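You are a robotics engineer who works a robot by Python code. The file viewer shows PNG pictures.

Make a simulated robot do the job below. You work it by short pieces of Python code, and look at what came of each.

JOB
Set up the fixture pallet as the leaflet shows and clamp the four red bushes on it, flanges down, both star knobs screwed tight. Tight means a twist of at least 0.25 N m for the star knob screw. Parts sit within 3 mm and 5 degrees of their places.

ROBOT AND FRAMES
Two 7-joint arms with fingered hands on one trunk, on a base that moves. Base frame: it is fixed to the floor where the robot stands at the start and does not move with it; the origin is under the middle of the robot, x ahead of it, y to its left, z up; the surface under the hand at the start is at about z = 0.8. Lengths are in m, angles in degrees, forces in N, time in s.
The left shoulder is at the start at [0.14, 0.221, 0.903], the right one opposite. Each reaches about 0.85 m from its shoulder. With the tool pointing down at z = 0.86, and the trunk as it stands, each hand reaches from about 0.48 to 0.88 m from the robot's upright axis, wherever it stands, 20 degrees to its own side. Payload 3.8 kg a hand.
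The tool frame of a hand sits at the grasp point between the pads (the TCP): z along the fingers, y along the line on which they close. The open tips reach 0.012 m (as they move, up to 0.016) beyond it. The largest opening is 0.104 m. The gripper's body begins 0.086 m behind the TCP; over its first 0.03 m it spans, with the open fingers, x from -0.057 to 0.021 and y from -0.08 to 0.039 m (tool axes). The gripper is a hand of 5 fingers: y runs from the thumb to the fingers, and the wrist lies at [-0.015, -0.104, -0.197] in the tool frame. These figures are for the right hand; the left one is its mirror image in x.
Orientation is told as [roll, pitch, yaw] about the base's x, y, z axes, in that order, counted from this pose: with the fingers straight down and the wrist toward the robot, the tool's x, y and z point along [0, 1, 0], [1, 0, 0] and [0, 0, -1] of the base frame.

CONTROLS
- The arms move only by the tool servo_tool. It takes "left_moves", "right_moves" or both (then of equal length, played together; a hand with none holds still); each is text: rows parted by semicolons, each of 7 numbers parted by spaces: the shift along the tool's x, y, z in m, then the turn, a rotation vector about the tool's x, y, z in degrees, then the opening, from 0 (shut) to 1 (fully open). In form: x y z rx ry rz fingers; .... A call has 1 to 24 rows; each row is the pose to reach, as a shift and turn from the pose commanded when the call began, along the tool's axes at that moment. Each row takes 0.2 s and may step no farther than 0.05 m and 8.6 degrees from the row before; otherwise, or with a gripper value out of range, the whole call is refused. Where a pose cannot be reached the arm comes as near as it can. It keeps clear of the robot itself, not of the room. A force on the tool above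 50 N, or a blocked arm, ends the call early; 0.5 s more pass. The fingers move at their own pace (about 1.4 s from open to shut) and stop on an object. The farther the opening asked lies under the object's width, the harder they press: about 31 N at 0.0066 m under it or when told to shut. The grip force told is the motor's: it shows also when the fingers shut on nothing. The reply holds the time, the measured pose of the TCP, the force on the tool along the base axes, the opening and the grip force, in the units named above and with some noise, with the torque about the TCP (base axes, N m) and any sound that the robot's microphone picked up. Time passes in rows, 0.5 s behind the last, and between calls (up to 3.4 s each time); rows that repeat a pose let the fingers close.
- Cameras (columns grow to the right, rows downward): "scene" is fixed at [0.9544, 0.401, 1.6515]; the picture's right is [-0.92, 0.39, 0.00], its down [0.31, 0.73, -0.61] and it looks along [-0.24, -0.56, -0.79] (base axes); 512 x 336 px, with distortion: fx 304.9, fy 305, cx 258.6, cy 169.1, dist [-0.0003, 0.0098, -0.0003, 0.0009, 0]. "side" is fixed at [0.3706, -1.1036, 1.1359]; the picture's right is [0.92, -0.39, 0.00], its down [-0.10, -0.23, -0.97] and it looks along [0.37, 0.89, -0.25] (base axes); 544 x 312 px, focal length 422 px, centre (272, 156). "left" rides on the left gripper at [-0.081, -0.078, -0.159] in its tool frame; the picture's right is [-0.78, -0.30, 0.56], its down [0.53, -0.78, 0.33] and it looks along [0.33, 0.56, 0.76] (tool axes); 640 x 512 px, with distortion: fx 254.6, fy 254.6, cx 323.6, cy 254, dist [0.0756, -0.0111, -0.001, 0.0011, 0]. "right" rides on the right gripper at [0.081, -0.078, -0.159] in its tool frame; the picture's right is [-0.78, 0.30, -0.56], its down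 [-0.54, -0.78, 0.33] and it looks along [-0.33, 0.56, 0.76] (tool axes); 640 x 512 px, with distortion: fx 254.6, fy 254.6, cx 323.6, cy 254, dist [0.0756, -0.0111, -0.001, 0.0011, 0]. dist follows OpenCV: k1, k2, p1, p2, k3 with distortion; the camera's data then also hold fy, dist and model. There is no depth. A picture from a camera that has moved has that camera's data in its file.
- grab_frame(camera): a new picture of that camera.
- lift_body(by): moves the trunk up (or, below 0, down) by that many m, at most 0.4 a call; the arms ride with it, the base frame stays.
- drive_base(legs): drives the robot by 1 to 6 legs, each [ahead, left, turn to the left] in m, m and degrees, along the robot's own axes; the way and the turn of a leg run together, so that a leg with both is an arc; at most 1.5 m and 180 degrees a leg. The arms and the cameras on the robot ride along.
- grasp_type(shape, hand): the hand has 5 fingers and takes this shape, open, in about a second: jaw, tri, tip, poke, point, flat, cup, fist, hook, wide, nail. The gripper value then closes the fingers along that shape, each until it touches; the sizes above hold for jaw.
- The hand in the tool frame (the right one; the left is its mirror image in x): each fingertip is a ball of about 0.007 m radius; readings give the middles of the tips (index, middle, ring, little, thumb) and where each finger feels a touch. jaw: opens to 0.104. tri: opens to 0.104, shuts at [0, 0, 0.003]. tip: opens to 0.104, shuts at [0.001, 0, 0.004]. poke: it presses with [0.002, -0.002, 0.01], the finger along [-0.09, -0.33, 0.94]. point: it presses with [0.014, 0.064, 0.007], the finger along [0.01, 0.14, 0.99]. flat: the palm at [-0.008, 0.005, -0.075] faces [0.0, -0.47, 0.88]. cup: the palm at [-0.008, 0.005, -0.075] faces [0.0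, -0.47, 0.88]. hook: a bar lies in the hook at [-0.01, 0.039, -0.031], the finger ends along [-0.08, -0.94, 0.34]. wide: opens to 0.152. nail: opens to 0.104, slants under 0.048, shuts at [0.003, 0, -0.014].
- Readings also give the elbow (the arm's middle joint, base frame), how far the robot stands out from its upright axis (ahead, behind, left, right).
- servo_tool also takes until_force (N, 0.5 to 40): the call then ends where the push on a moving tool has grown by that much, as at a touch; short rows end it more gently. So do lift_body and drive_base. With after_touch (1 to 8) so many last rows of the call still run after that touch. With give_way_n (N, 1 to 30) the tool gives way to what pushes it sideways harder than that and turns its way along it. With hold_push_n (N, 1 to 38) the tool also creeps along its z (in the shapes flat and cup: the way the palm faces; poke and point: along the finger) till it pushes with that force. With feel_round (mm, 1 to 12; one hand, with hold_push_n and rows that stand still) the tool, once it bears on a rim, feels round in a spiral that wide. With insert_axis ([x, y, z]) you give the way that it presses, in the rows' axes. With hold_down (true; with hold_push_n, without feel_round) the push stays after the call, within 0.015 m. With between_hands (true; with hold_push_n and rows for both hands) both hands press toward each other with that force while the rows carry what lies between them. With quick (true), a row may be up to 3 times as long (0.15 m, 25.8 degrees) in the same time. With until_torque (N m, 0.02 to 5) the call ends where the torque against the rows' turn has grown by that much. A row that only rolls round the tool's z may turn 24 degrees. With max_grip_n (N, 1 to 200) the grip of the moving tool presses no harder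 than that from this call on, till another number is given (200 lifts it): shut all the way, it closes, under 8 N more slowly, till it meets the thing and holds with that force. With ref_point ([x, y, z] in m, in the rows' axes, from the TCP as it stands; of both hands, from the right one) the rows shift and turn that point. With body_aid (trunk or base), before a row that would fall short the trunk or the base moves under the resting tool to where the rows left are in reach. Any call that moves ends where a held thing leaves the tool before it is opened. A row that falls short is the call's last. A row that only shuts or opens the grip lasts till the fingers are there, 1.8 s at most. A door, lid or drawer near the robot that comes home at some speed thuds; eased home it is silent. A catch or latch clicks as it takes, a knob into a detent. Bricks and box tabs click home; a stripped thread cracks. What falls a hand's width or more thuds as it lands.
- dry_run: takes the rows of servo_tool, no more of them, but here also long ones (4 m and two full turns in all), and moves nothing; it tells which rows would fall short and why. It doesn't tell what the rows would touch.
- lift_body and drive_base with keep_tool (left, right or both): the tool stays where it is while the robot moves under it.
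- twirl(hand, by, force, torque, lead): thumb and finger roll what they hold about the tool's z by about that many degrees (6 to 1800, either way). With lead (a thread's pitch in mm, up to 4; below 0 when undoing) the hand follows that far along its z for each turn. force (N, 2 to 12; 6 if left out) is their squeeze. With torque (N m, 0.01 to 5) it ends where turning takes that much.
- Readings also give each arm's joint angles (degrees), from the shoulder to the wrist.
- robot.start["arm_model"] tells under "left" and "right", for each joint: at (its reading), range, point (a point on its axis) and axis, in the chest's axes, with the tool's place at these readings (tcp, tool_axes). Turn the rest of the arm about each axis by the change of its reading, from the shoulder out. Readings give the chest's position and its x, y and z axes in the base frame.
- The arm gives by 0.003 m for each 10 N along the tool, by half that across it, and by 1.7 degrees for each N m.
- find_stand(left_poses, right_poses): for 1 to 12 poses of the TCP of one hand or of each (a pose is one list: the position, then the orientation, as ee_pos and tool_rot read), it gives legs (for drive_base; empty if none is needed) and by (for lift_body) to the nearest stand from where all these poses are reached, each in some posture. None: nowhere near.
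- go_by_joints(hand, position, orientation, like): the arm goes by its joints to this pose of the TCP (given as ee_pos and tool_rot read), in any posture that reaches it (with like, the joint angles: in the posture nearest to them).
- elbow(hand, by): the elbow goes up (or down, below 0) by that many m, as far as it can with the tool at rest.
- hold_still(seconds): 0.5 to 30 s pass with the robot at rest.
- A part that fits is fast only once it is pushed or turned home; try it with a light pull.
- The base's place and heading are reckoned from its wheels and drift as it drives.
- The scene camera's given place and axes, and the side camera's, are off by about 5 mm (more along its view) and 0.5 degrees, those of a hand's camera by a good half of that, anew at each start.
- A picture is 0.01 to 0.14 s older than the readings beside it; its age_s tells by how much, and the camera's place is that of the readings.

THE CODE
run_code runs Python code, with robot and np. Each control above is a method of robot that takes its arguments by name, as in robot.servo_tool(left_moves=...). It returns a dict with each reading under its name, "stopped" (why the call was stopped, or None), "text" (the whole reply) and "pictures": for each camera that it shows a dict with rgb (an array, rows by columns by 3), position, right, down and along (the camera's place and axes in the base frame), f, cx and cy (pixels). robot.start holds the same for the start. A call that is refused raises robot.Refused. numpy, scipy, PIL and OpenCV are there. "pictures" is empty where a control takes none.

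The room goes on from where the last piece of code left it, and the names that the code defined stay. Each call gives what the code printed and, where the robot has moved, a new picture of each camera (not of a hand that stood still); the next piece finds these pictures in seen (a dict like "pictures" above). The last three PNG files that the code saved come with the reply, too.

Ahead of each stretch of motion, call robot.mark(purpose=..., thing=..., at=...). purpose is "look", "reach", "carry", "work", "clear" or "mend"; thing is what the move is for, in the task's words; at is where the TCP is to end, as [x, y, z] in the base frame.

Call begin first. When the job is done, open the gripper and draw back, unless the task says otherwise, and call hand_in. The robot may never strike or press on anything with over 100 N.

Request:
begin()

```text
The code runs in /workdir/runs/start0.
time_s: 0.0
left_ee_pos: [0.5322, 0.1301, 1.0589]
left_tool_rot: [0.0, -0.1, 0.0]
left_force: [-0.2, 0.2, 0.6]
left_ft_torque: [-0.01, -0.02, 0.0]
left_finger_gap: 0.1036
left_gripper_force: 0.2
left_shape: jaw
left_fingertips: [[-0.0062, 0.0572, 0.0031], [0.0117, 0.0589, 0.0039], [0.0278, 0.0604, -0.001], [0.0431, 0.057, -0.0183], [-0.0002, -0.0594, 0.0013]]
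left_joint angles: [144.9, 36.4, -59.5, 95.3, 83.9, -115.2, 55.5]
left_elbow: [0.3547, 0.3737, 1.0345]
right_ee_pos: [0.4911, -0.2639, 1.0598]
right_tool_rot: [-0.1, 0.0, -0.1]
right_force: [-0.7, 0.2, 0.3]
right_ft_torque: [0.01, 0.02, -0.02]
right_finger_gap: 0.1036
right_gripper_force: 0.0
right_shape: jaw
right_fingertips: [[0.0065, 0.0586, 0.0032], [-0.0101, 0.0583, 0.0042], [-0.028, 0.0586, -0.0003], [-0.0428, 0.0567, -0.0189], [0.0002, -0.0587, 0.0024]]
right_joint angles: [147.5, 59.2, -58.9, 102.6, -88.1, 115.2, -137.2]
right_elbow: [0.2827, -0.4593, 1.0021]
trunk travel left (down, up): [-0.025, 0.431]
robot x, y, heading: [-0.0005, -0.0005, 0.2]
stands out: [0.608, 0.316, 0.452, 0.535]
chest position: [0.104, 0.0006, 0.922]
chest axes: [[0.8861, 0.0, -0.4635], [0.0, 1.0, 0.0], [0.4635, 0.0, 0.8861]]
at 0 s; pictures: scene, right, left, side
```

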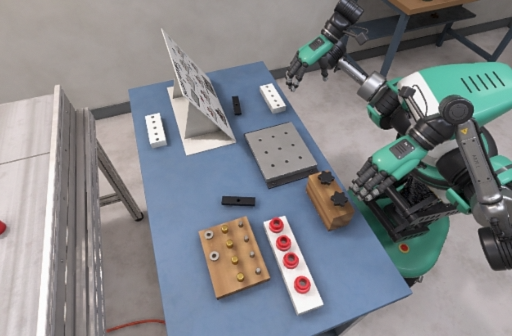

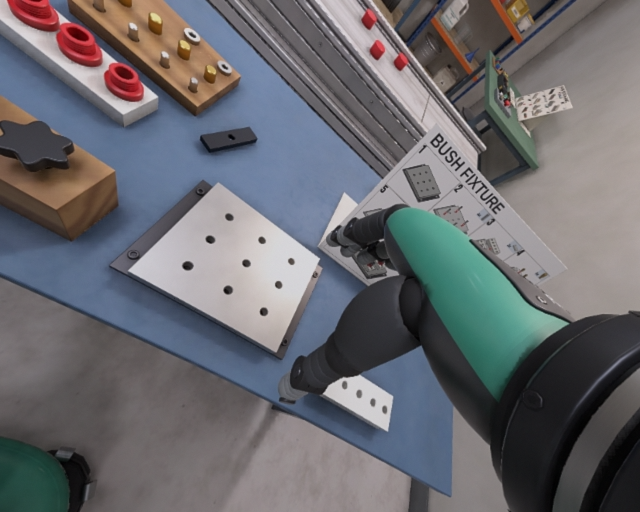

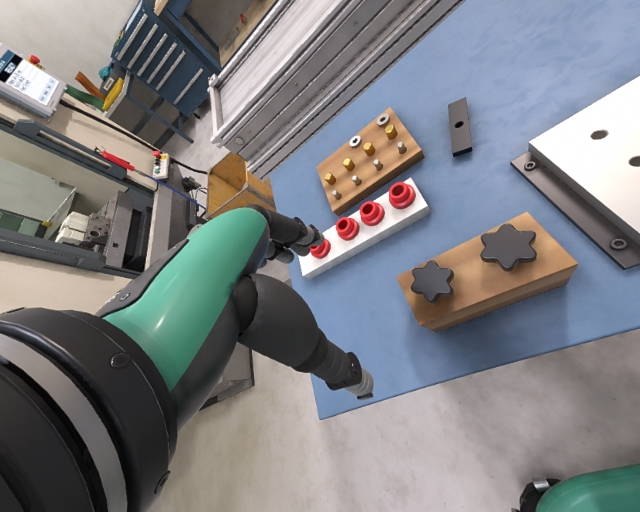

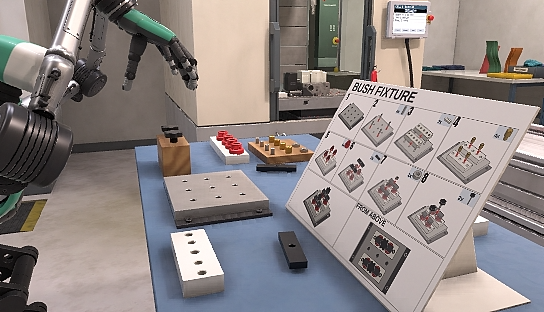

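```python
from PIL import Image
import cv2, os
print(os.getcwd())
print(robot.start.keys())
P=robot.start['pictures']
for k,v in P.items():
    print(k,{a:(b if a!='rgb' else b.shape) for a,b in v.items()})
    Image.fromarray(v['rgb']).save(f'start_{k}.png')
def crop(img,x0,y0,x1,y1,s,name):
    c=img[y0:y1,x0:x1]
    c=cv2.resize(c,None,fx=s,fy=s,interpolation=cv2.INTER_CUBIC)
    Image.fromarray(c).save(name)
crop(P['side']['rgb'],280,70,520,312,5,'a.png')
crop(P['right']['rgb'],310,120,580,320,4,'b.png')
crop(P['scene']['rgb'],120,20,420,336,4,'c.png')
print(robot.start['arm_model'])
```

```text
/workdir/runs/start0
dict_keys(['stopped', 'text', 'time_s', 'left_ee_pos', 'left_tool_rot', 'left_force', 'left_ft_torque', 'left_finger_gap', 'left_gripper_force', 'left_shape', 'left_fingertips', 'left_joint angles', 'left_elbow', 'right_ee_pos', 'right_tool_rot', 'right_force', 'right_ft_torque', 'right_finger_gap', 'right_gripper_force', 'right_shape', 'right_fingertips', 'right_joint angles', 'right_elbow', 'trunk travel left (down, up)', 'robot x, y, heading', 'stands out', 'chest position', 'chest axes', 'pictures', 'arm_model'])
scene {'position': array([0.9544, 0.401 , 1.6515]), 'right': array([-0.9214,  0.3887,  0.    ]), 'down': array([ 0.3084,  0.7311, -0.6086]), 'along': array([-0.2365, -0.5607, -0.7935]), 'f': 304.9, 'cx': 258.6, 'cy': 169.1, 'fy': 305.0, 'dist': array([-0.0003,  0.0098, -0.0003,  0.0009,  0.    ]), 'model': 'radial', 'age_s': 0.032, 'rgb': (336, 512, 3)}
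right {'position': array([ 0.4126, -0.1827,  1.2191]), 'right': array([ 0.2962, -0.776 ,  0.5568]), 'down': array([-0.7769, -0.5349, -0.3321]), 'along': array([ 0.5556, -0.3342, -0.7613]), 'f': 254.6, 'cx': 323.6, 'cy': 254.0, 'fy': 254.6, 'dist': array([ 0.0756, -0.0111, -0.001 ,  0.0011,  0.    ]), 'model': 'radial', 'age_s': 0.036, 'rgb': (512, 640, 3)}
left {'position': array([0.4545, 0.0478, 1.2195]), 'right': array([-0.2975, -0.7767, -0.5553]), 'down': array([-0.7765,  0.5352, -0.3327]), 'along': array([ 0.5556,  0.3322, -0.7623]), 'f': 254.6, 'cx': 323.6, 'cy': 254.0, 'fy': 254.6, 'dist': array([ 0.0756, -0.0111, -0.001 ,  0.0011,  0.    ]), 'model': 'radial', 'age_s': 0.039, 'rgb': (512, 640, 3)}
side {'position': array([ 0.3706, -1.1036,  1.1359]), 'right': array([ 0.922 , -0.3872,  0.    ]), 'down': array([-0.0983, -0.2341, -0.9672]), 'along': array([ 0.3745,  0.8918, -0.2539]), 'f': 422.5, 'cx': 272.0, 'cy': 156.0, 'age_s': 0.039, 'rgb': (312, 544, 3)}
{'left': {'at': [144.94, 36.36, -59.52, 95.31, 83.92, -115.17, 55.5], 'range': [[-66.0, 170.0], [-23.0, 147.0], [-147.0, 147.0], [2.0, 144.0], [-164.0, 164.0], [-115.0, 115.0], [-172.0, 172.0]], 'point': [[0.0395, 0.1521, 0.0001], [0.0395, 0.2211, 0.0001], [0.08, 0.2731, 0.0579], [0.1709, 0.3737, 0.2137], [0.167, 0.311, 0.3028], [0.1303, 0.1446, 0.4467], [0.18, 0.1446, 0.4231]], 'axis': [[0.0, -1.0, 0.0], [-0.8188, 0.0, 0.5741], [-0.4623, -0.5928, -0.6594], [0.8783, -0.4085, -0.2485], [0.1643, 0.7459, -0.6454], [-0.3535, -0.5664, -0.7445], [-0.9033, 0.0, 0.4289]], 'slides': [False, False, False, False, False, False, False], 'tcp': [0.3143, 0.1296, 0.3203], 'tool_axes': [[0.0, 1.0, 0.0], [0.8862, 0.0, 0.4633], [0.4633, 0.0, -0.8862]]}, 'right': {'at': [147.45, 59.15, -58.89, 102.57, -88.12, 115.16, -137.18], 'range':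 [[-66.0, 170.0], [-23.0, 147.0], [-147.0, 147.0], [2.0, 144.0], [-164.0, 164.0], [-115.0, 115.0], [-172.0, 172.0]], 'point': [[0.0395, -0.1521, 0.0001], [0.0395, -0.2211, 0.0001], [0.0637, -0.2963, 0.038], [0.1188, -0.4588, 0.1529], [0.1161, -0.4162, 0.2532], [0.0939, -0.2789, 0.4276], [0.1436, -0.2789, 0.404]], 'axis': [[0.0, -1.0, 0.0], [0.8432, 0.0, -0.5376], [0.2757, -0.8585, 0.4324], [-0.9604, -0.2649, 0.0864], [-0.0994, 0.6154, 0.7819], [-0.2916, 0.7333, -0.6142], [0.9033, 0.0, -0.4289]], 'slides': [False, False, False, False, False, False, False], 'tcp': [0.2779, -0.2639, 0.3012], 'tool_axes': [[-0.0001, 1.0, -0.0002], [0.8862, 0.0002, 0.4633], [0.4633, -0.0002, -0.8862]]}}
at 0 s; pictures: a.png, b.png, c.png
```

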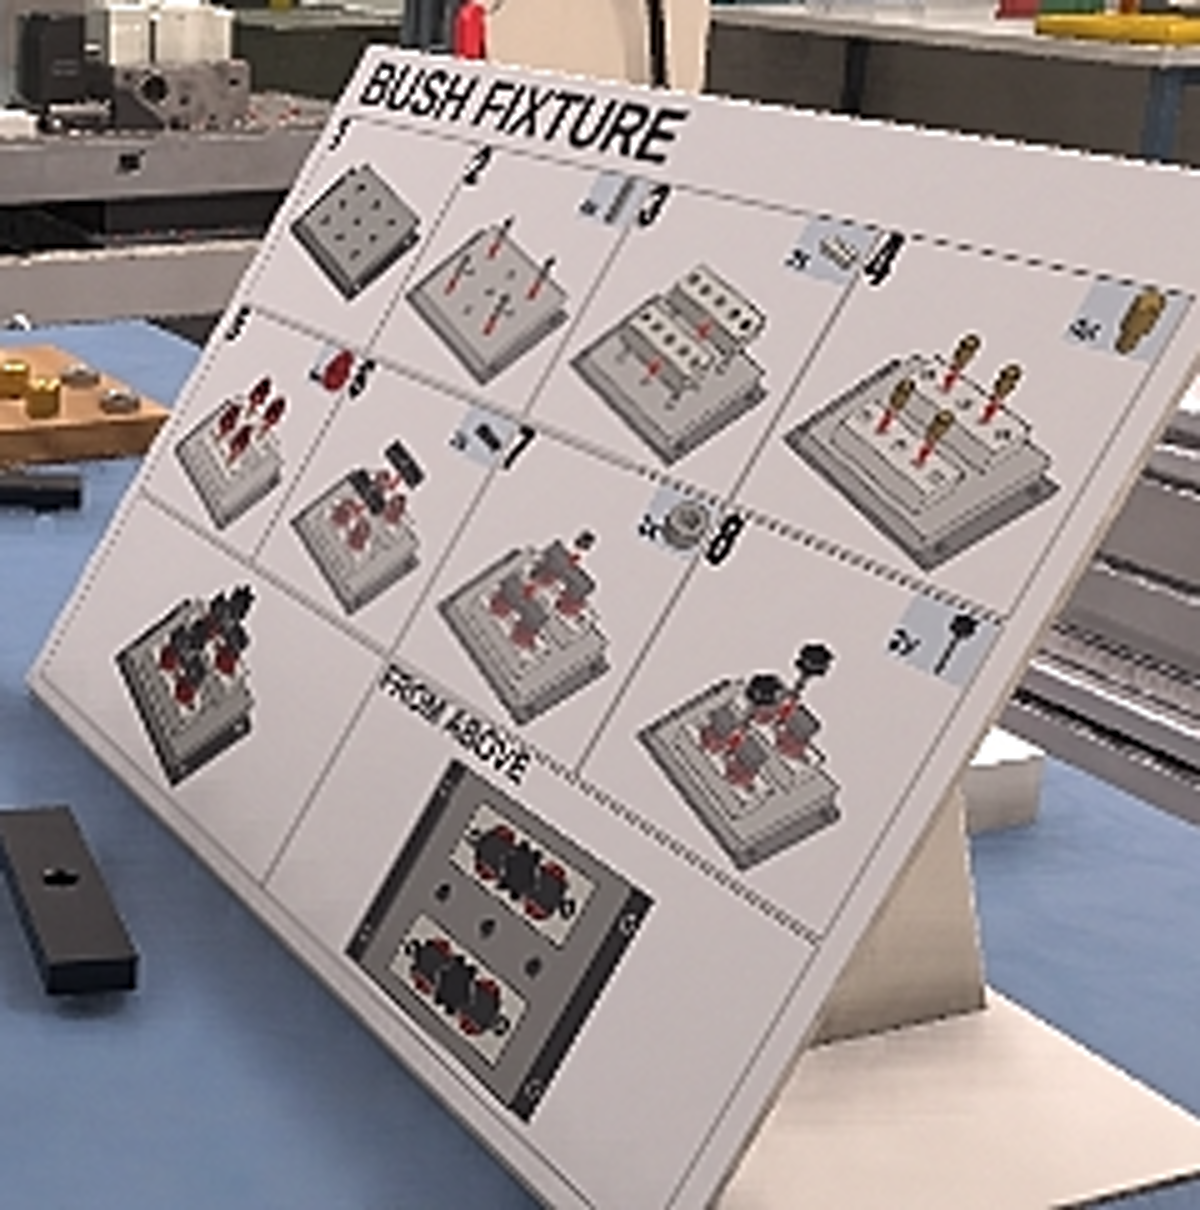

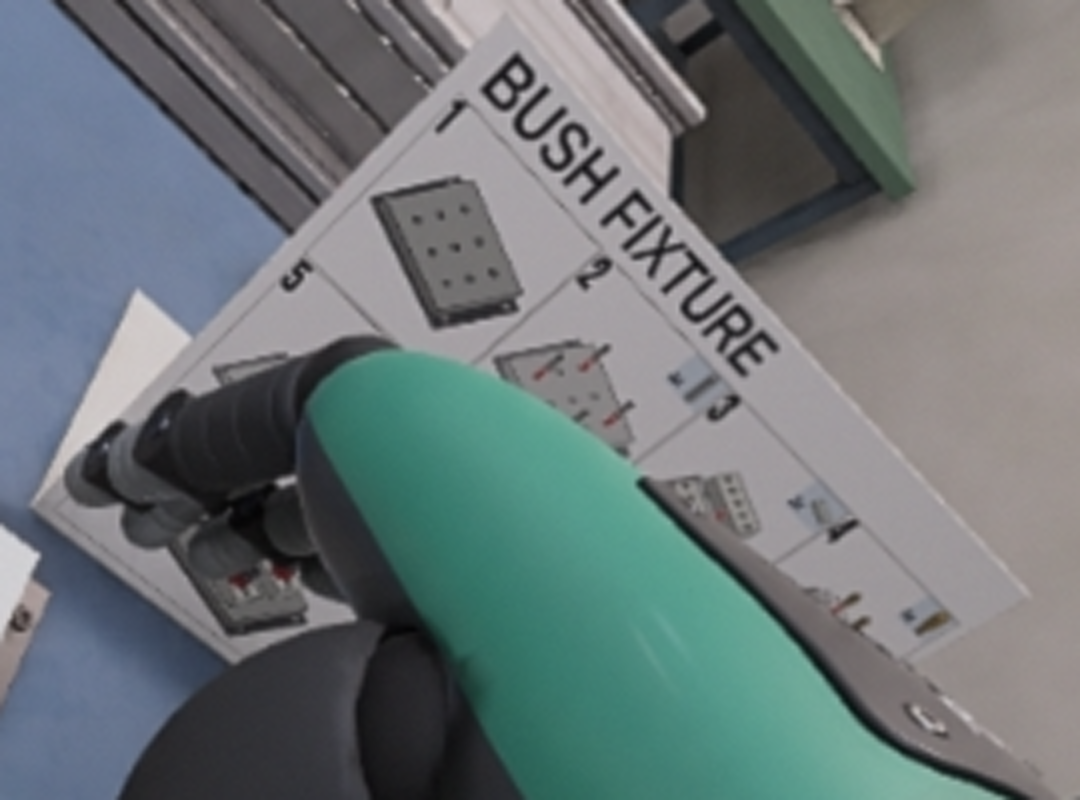

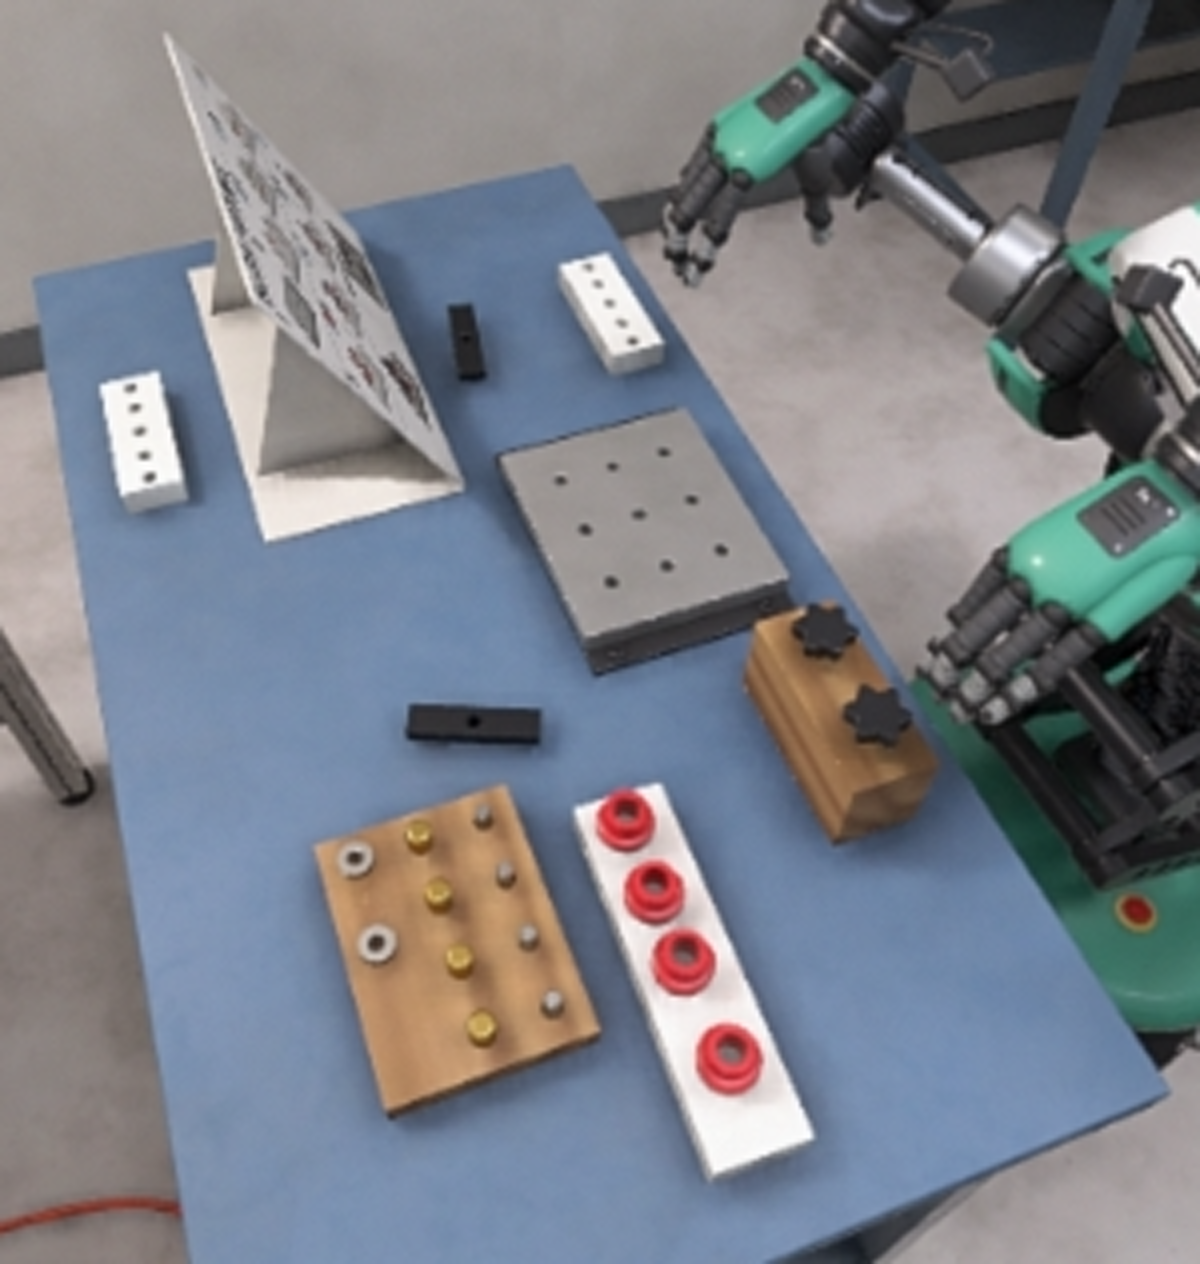

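```python
def grab(cam,n=1):
    acc=None
    for i in range(n):
        r=robot.grab_frame(camera=cam)
        p=r['pictures'][cam]
        acc=p['rgb'].astype(np.float32) if acc is None else acc+p['rgb']
    p=dict(p); p['rgb']=np.clip(acc/n+0.5,0,255).astype(np.uint8); p['f32']=acc/n
    return p
S0={c:grab(c,8) for c in ['scene','side','left','right']}
src=np.float32([[280+368/5,70+45/5],[280+1275/5,70+190/5],[280+690/5,70+1290/5],[280+25/5,70+685/5]])
crop(S0['side']['rgb'],270,60,544,312,4,'a.png')
crop(S0['left']['rgb'],290,80,640,340,4,'b.png')
crop(S0['right']['rgb'],0,0,400,440,3,'c.png')
```

```text
at 0 s; pictures: a.png, b.png, c.png
```

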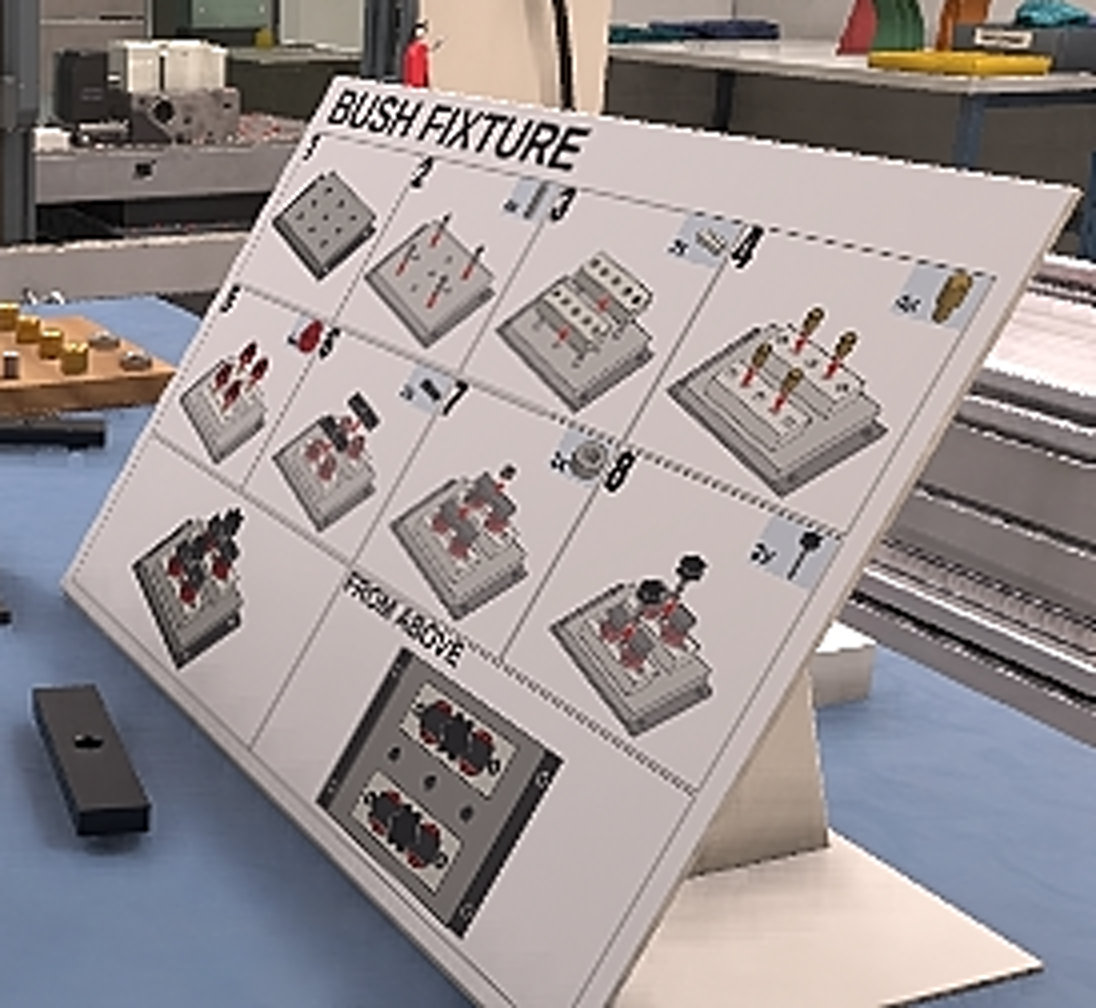

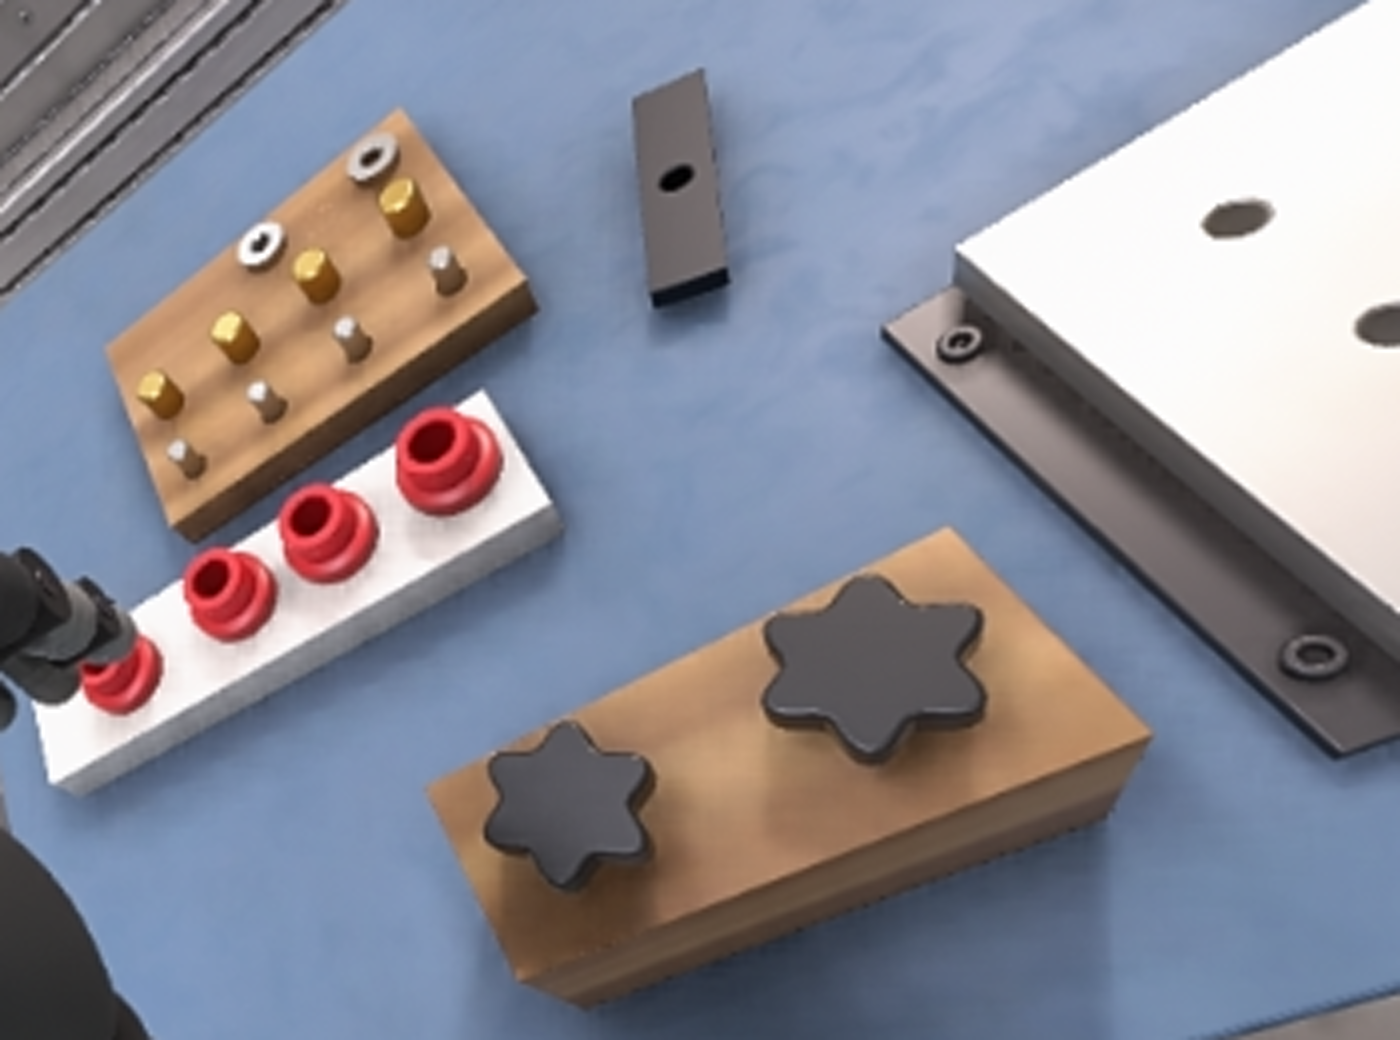

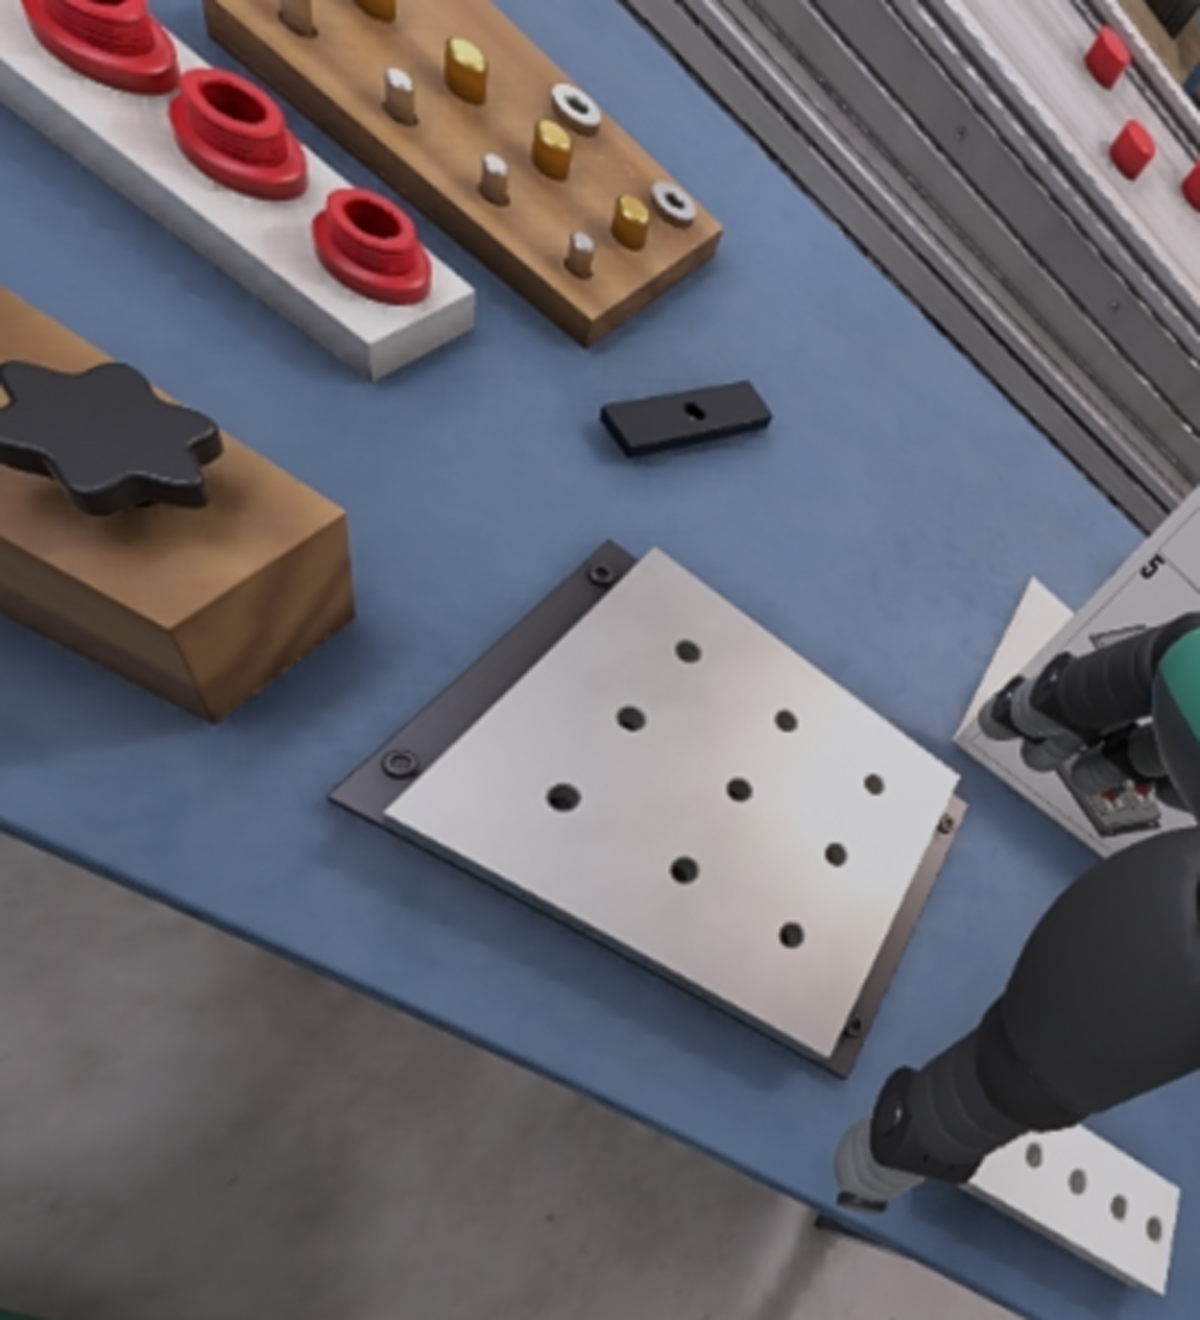

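```python
def c4(p): return [270+(p[0]+.5)/4-.5,60+(p[1]+.5)/4-.5]
def inter(a,b,c,d):
    l1=np.cross([*a,1],[*b,1]); l2=np.cross([*c,1],[*d,1]); x=np.cross(l1,l2); return x[:2]/x[2]
TL,TR,BL=c4((333,77)),c4((1077,187)),c4((62,582))
BR=inter(BL,c4((500,1005)),TR,c4((608,1005)))
H=cv2.getPerspectiveTransform(np.float32([TL,TR,BR,BL]),np.float32([[0,0],[1600,0],[1600,1250],[0,1250]]))
w=cv2.warpPerspective(S0['side']['rgb'],H,(1600,1250),flags=cv2.INTER_CUBIC)
Image.fromarray(w).save('a.png')
crop(S0['side']['rgb'],140,110,330,310,6,'b.png')
```

```text
at 0 s; pictures: a.png, b.png
```

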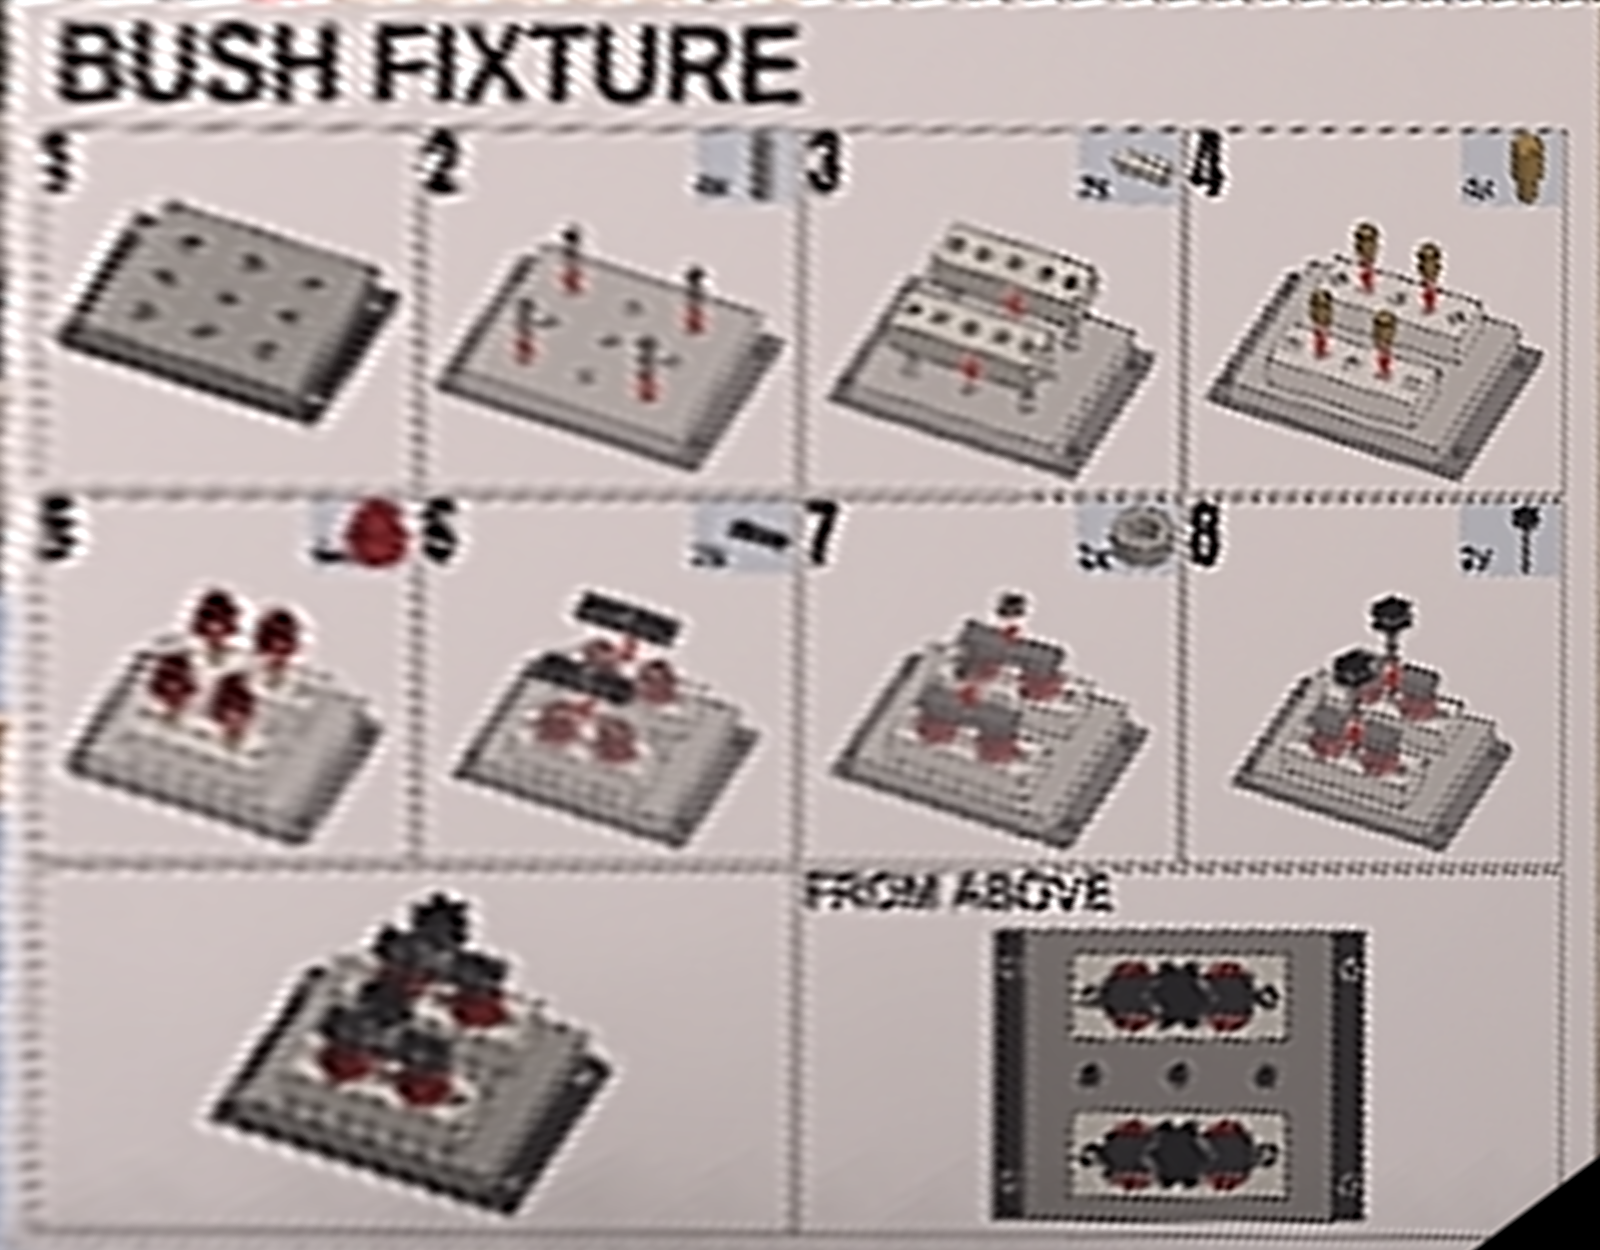

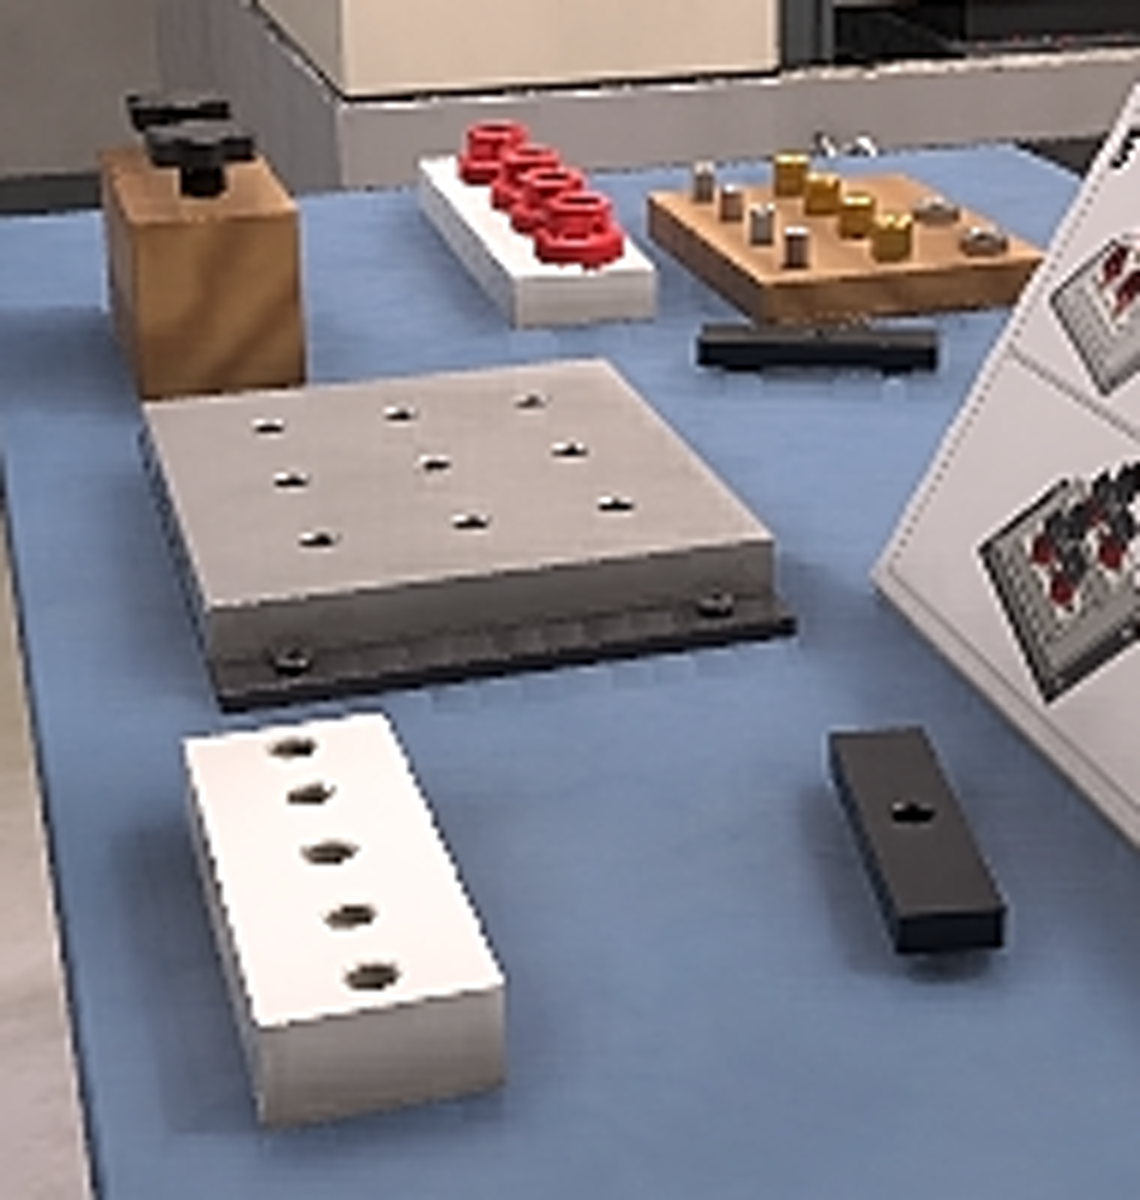

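```python
from scipy.spatial.transform import Rotation as Rot
from scipy.optimize import least_squares
np.set_printoptions(precision=4,suppress=True,linewidth=160)
def Kd(c):
    K=np.array([[c['f'],0,c['cx']],[0,c.get('fy',c['f']),c['cy']],[0,0,1.]])
    return K,np.array(c.get('dist',np.zeros(5)),float)
def camR(c):
    M=np.stack([c['right'],c['down'],c['along']],1).astype(float)
    u,s,vt=np.linalg.svd(M); return u@vt
def corr(c,d):
    # d: shift (cam axes) + rotvec (cam axes)
    R=camR(c); c2=dict(c); c2['position']=np.array(c['position'])+R@d[:3]
    R2=R@Rot.from_rotvec(d[3:]).as_matrix(); c2['right'],c2['down'],c2['along']=R2.T
    return c2
def proj(c,X):
    X=np.atleast_2d(X).astype(float); K,d=Kd(c); Y=(X-c['position'])@camR(c)
    x=Y[:,0]/Y[:,2]; y=Y[:,1]/Y[:,2]; r2=x*x+y*y
    k=1+d[0]*r2+d[1]*r2**2+d[4]*r2**3
    xd=x*k+2*d[2]*x*y+d[3]*(r2+2*x*x); yd=y*k+d[2]*(r2+2*y*y)+2*d[3]*x*y
    return np.stack([K[0,0]*xd+K[0,2],K[1,1]*yd+K[1,2]],1)
def ray(c,px):
    K,d=Kd(c); px=np.atleast_2d(px).astype(float)
    n=cv2.undistortPointsIter(px.reshape(-1,1,2),K,d,None,None,(3,50,1e-10)).reshape(-1,2)
    v=np.c_[n,np.ones(len(n))]@camR(c).T
    return v/np.linalg.norm(v,axis=1,keepdims=True)
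def onz(c,px,z):
    v=ray(c,px); return c['position']+v*((z-c['position'][2])/v[:,2:3])
def tri(obs):
    A=np.zeros((3,3));b=np.zeros(3)
    for c,px in obs:
        v=ray(c,px)[0]; M=np.eye(3)-np.outer(v,v); A+=M; b+=M@c['position']
    return np.linalg.solve(A,b)
def gridcrop(img,x0,y0,x1,y1,s,name,step=10,pts=None):
    c=cv2.resize(img[y0:y1,x0:x1],None,fx=s,fy=s,interpolation=cv2.INTER_CUBIC).copy()
    for x in range((x0//step+1)*step,x1,step):
        X=int((x-x0+.5)*s); cv2.line(c,(X,0),(X,8),(255,255,0),1); cv2.putText(c,str(x),(X-12,20),0,0.35,(255,255,0),1)
    for y in range((y0//step+1)*step,y1,step):
        Y=int((y-y0+.5)*s); cv2.line(c,(0,Y),(8,Y),(255,255,0),1); cv2.putText(c,str(y),(10,Y+4),0,0.35,(255,255,0),1)
    if pts is not None:
        for p in np.atleast_2d(pts):
            cv2.circle(c,(int(round((p[0]-x0+.5)*s-.5)),int(round((p[1]-y0+.5)*s-.5))),2,(0,255,0),-1)
    Image.fromarray(c).save(name)
def blob(img,px,r=6,dark=True,frac=0.5):
    g=img.astype(np.float32).mean(2); s=8
    x0=int(round(px[0]))-r; y0=int(round(px[1]))-r
    w=cv2.resize(g[y0:y0+2*r+1,x0:x0+2*r+1],None,fx=s,fy=s,interpolation=cv2.INTER_CUBIC)
    if not dark: w=-w
    bg=np.median(np.r_[w[0],w[-1],w[:,0],w[:,-1]])
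    cy=int((px[1]-y0+.5)*s); cx=int((px[0]-x0+.5)*s)
    mn=w[cy-s:cy+s,cx-s:cx+s].mean()
    m=(w<bg-(bg-mn)*frac).astype(np.uint8)
    n,lab=cv2.connectedComponents(m); l=lab[cy,cx]
    if l==0: return None
    cs,_=cv2.findContours((lab==l).astype(np.uint8),cv2.RETR_EXTERNAL,cv2.CHAIN_APPROX_NONE)
    e=cv2.fitEllipse(max(cs,key=len))
    return np.array([x0+(e[0][0]+.5)/s-.5,y0+(e[0][1]+.5)/s-.5]),np.array(e[1])/s
def uc(x0,y0,s): return lambda x,y: np.array([x0+(x+.5)/s-.5,y0+(y+.5)/s-.5])
us=uc(120,20,4); ul=uc(290,80,4); ur=uc(0,0,3); ud=uc(140,110,6)
OB={}
def add(n,c,p): OB.setdefault(n,{})[c]=np.array(p,float)
# holes: h{row}{col}; row 0 near robot, col 0 = robot's left (+y)
hs={'h00':(720,550),'h01':(691,499),'h02':(663,452),'h10':(667,566),'h11':(638,514),'h12':(612,467),'h20':(611,582),'h21':(585,529),'h22':(560,480)}
hr={'h00':(563,797),'h01':(684,870),'h02':(791,935),'h10':(630,718),'h11':(738,790),'h12':(835,854),'h20':(687,651),'h21':(786,720),'h22':(874,784)}
hd={'h00':(267,425),'h01':(291,478),'h02':(318,538),'h10':(399,412),'h11':(433,463),'h12':(471,520),'h20':(528,400),'h21':(569,448),'h22':(615,503)}
for k in hs:
    b=blob(S0['scene']['rgb'],us(*hs[k]),4); add(k,'scene',b[0])
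    b2=blob(S0['right']['rgb'],ur(*hr[k]),9,frac=0.35); add(k,'right',b2[0]); add(k,'side',ud(*hd[k]))
    print(k,b,b2)
b=blob(S0['left']['rgb'],ul(1238,218),13); add('h20','left',b[0]); print(b)
gridcrop(S0['scene']['rgb'],190,160,360,320,7,'a.png')
gridcrop(S0['left']['rgb'],300,90,480,290,7,'b.png')
gridcrop(S0['right']['rgb'],0,0,270,170,5,'c.png')
```

```text
h00 (array([299.8334, 157.1192]), array([2.4766, 3.2448])) (array([187.3385, 265.3937]), array([ 9.3146, 11.2732]))
h01 (array([292.4522, 144.5387]), array([2.2543, 3.0771])) (array([227.6551, 289.6538]), array([9.0541, 9.5074]))
h02 (array([285.4717, 132.6286]), array([2.1585, 3.0103])) (array([263.3407, 311.3291]), array([8.3876, 8.7425]))
h10 (array([286.1972, 161.052 ]), array([2.5798, 3.1396])) (array([209.8693, 239.1027]), array([8.0981, 9.9518]))
h11 (array([279.3259, 148.2005]), array([2.3002, 3.5139])) (array([245.8914, 262.8747]), array([7.7214, 8.7462]))
h12 (array([272.681 , 136.2385]), array([2.1357, 2.8279])) (array([278.1355, 284.3948]), array([7.2193, 8.1381]))
h20 (array([272.378 , 165.1019]), array([2.6563, 3.279 ])) (array([228.8281, 216.7219]), array([7.1024, 9.0412]))
h21 (array([265.8105, 151.9295]), array([2.5151, 3.1568])) (array([261.5216, 239.8744]), array([6.788 , 8.0944]))
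h22 (array([259.6938, 139.7378]), array([2.203 , 2.9781])) (array([290.8874, 261.0222]), array([6.174 , 7.4691]))
(array([598.7008, 134.3704]), array([ 8.7275, 17.6314]))
at 0 s; pictures: a.png, b.png, c.png
```

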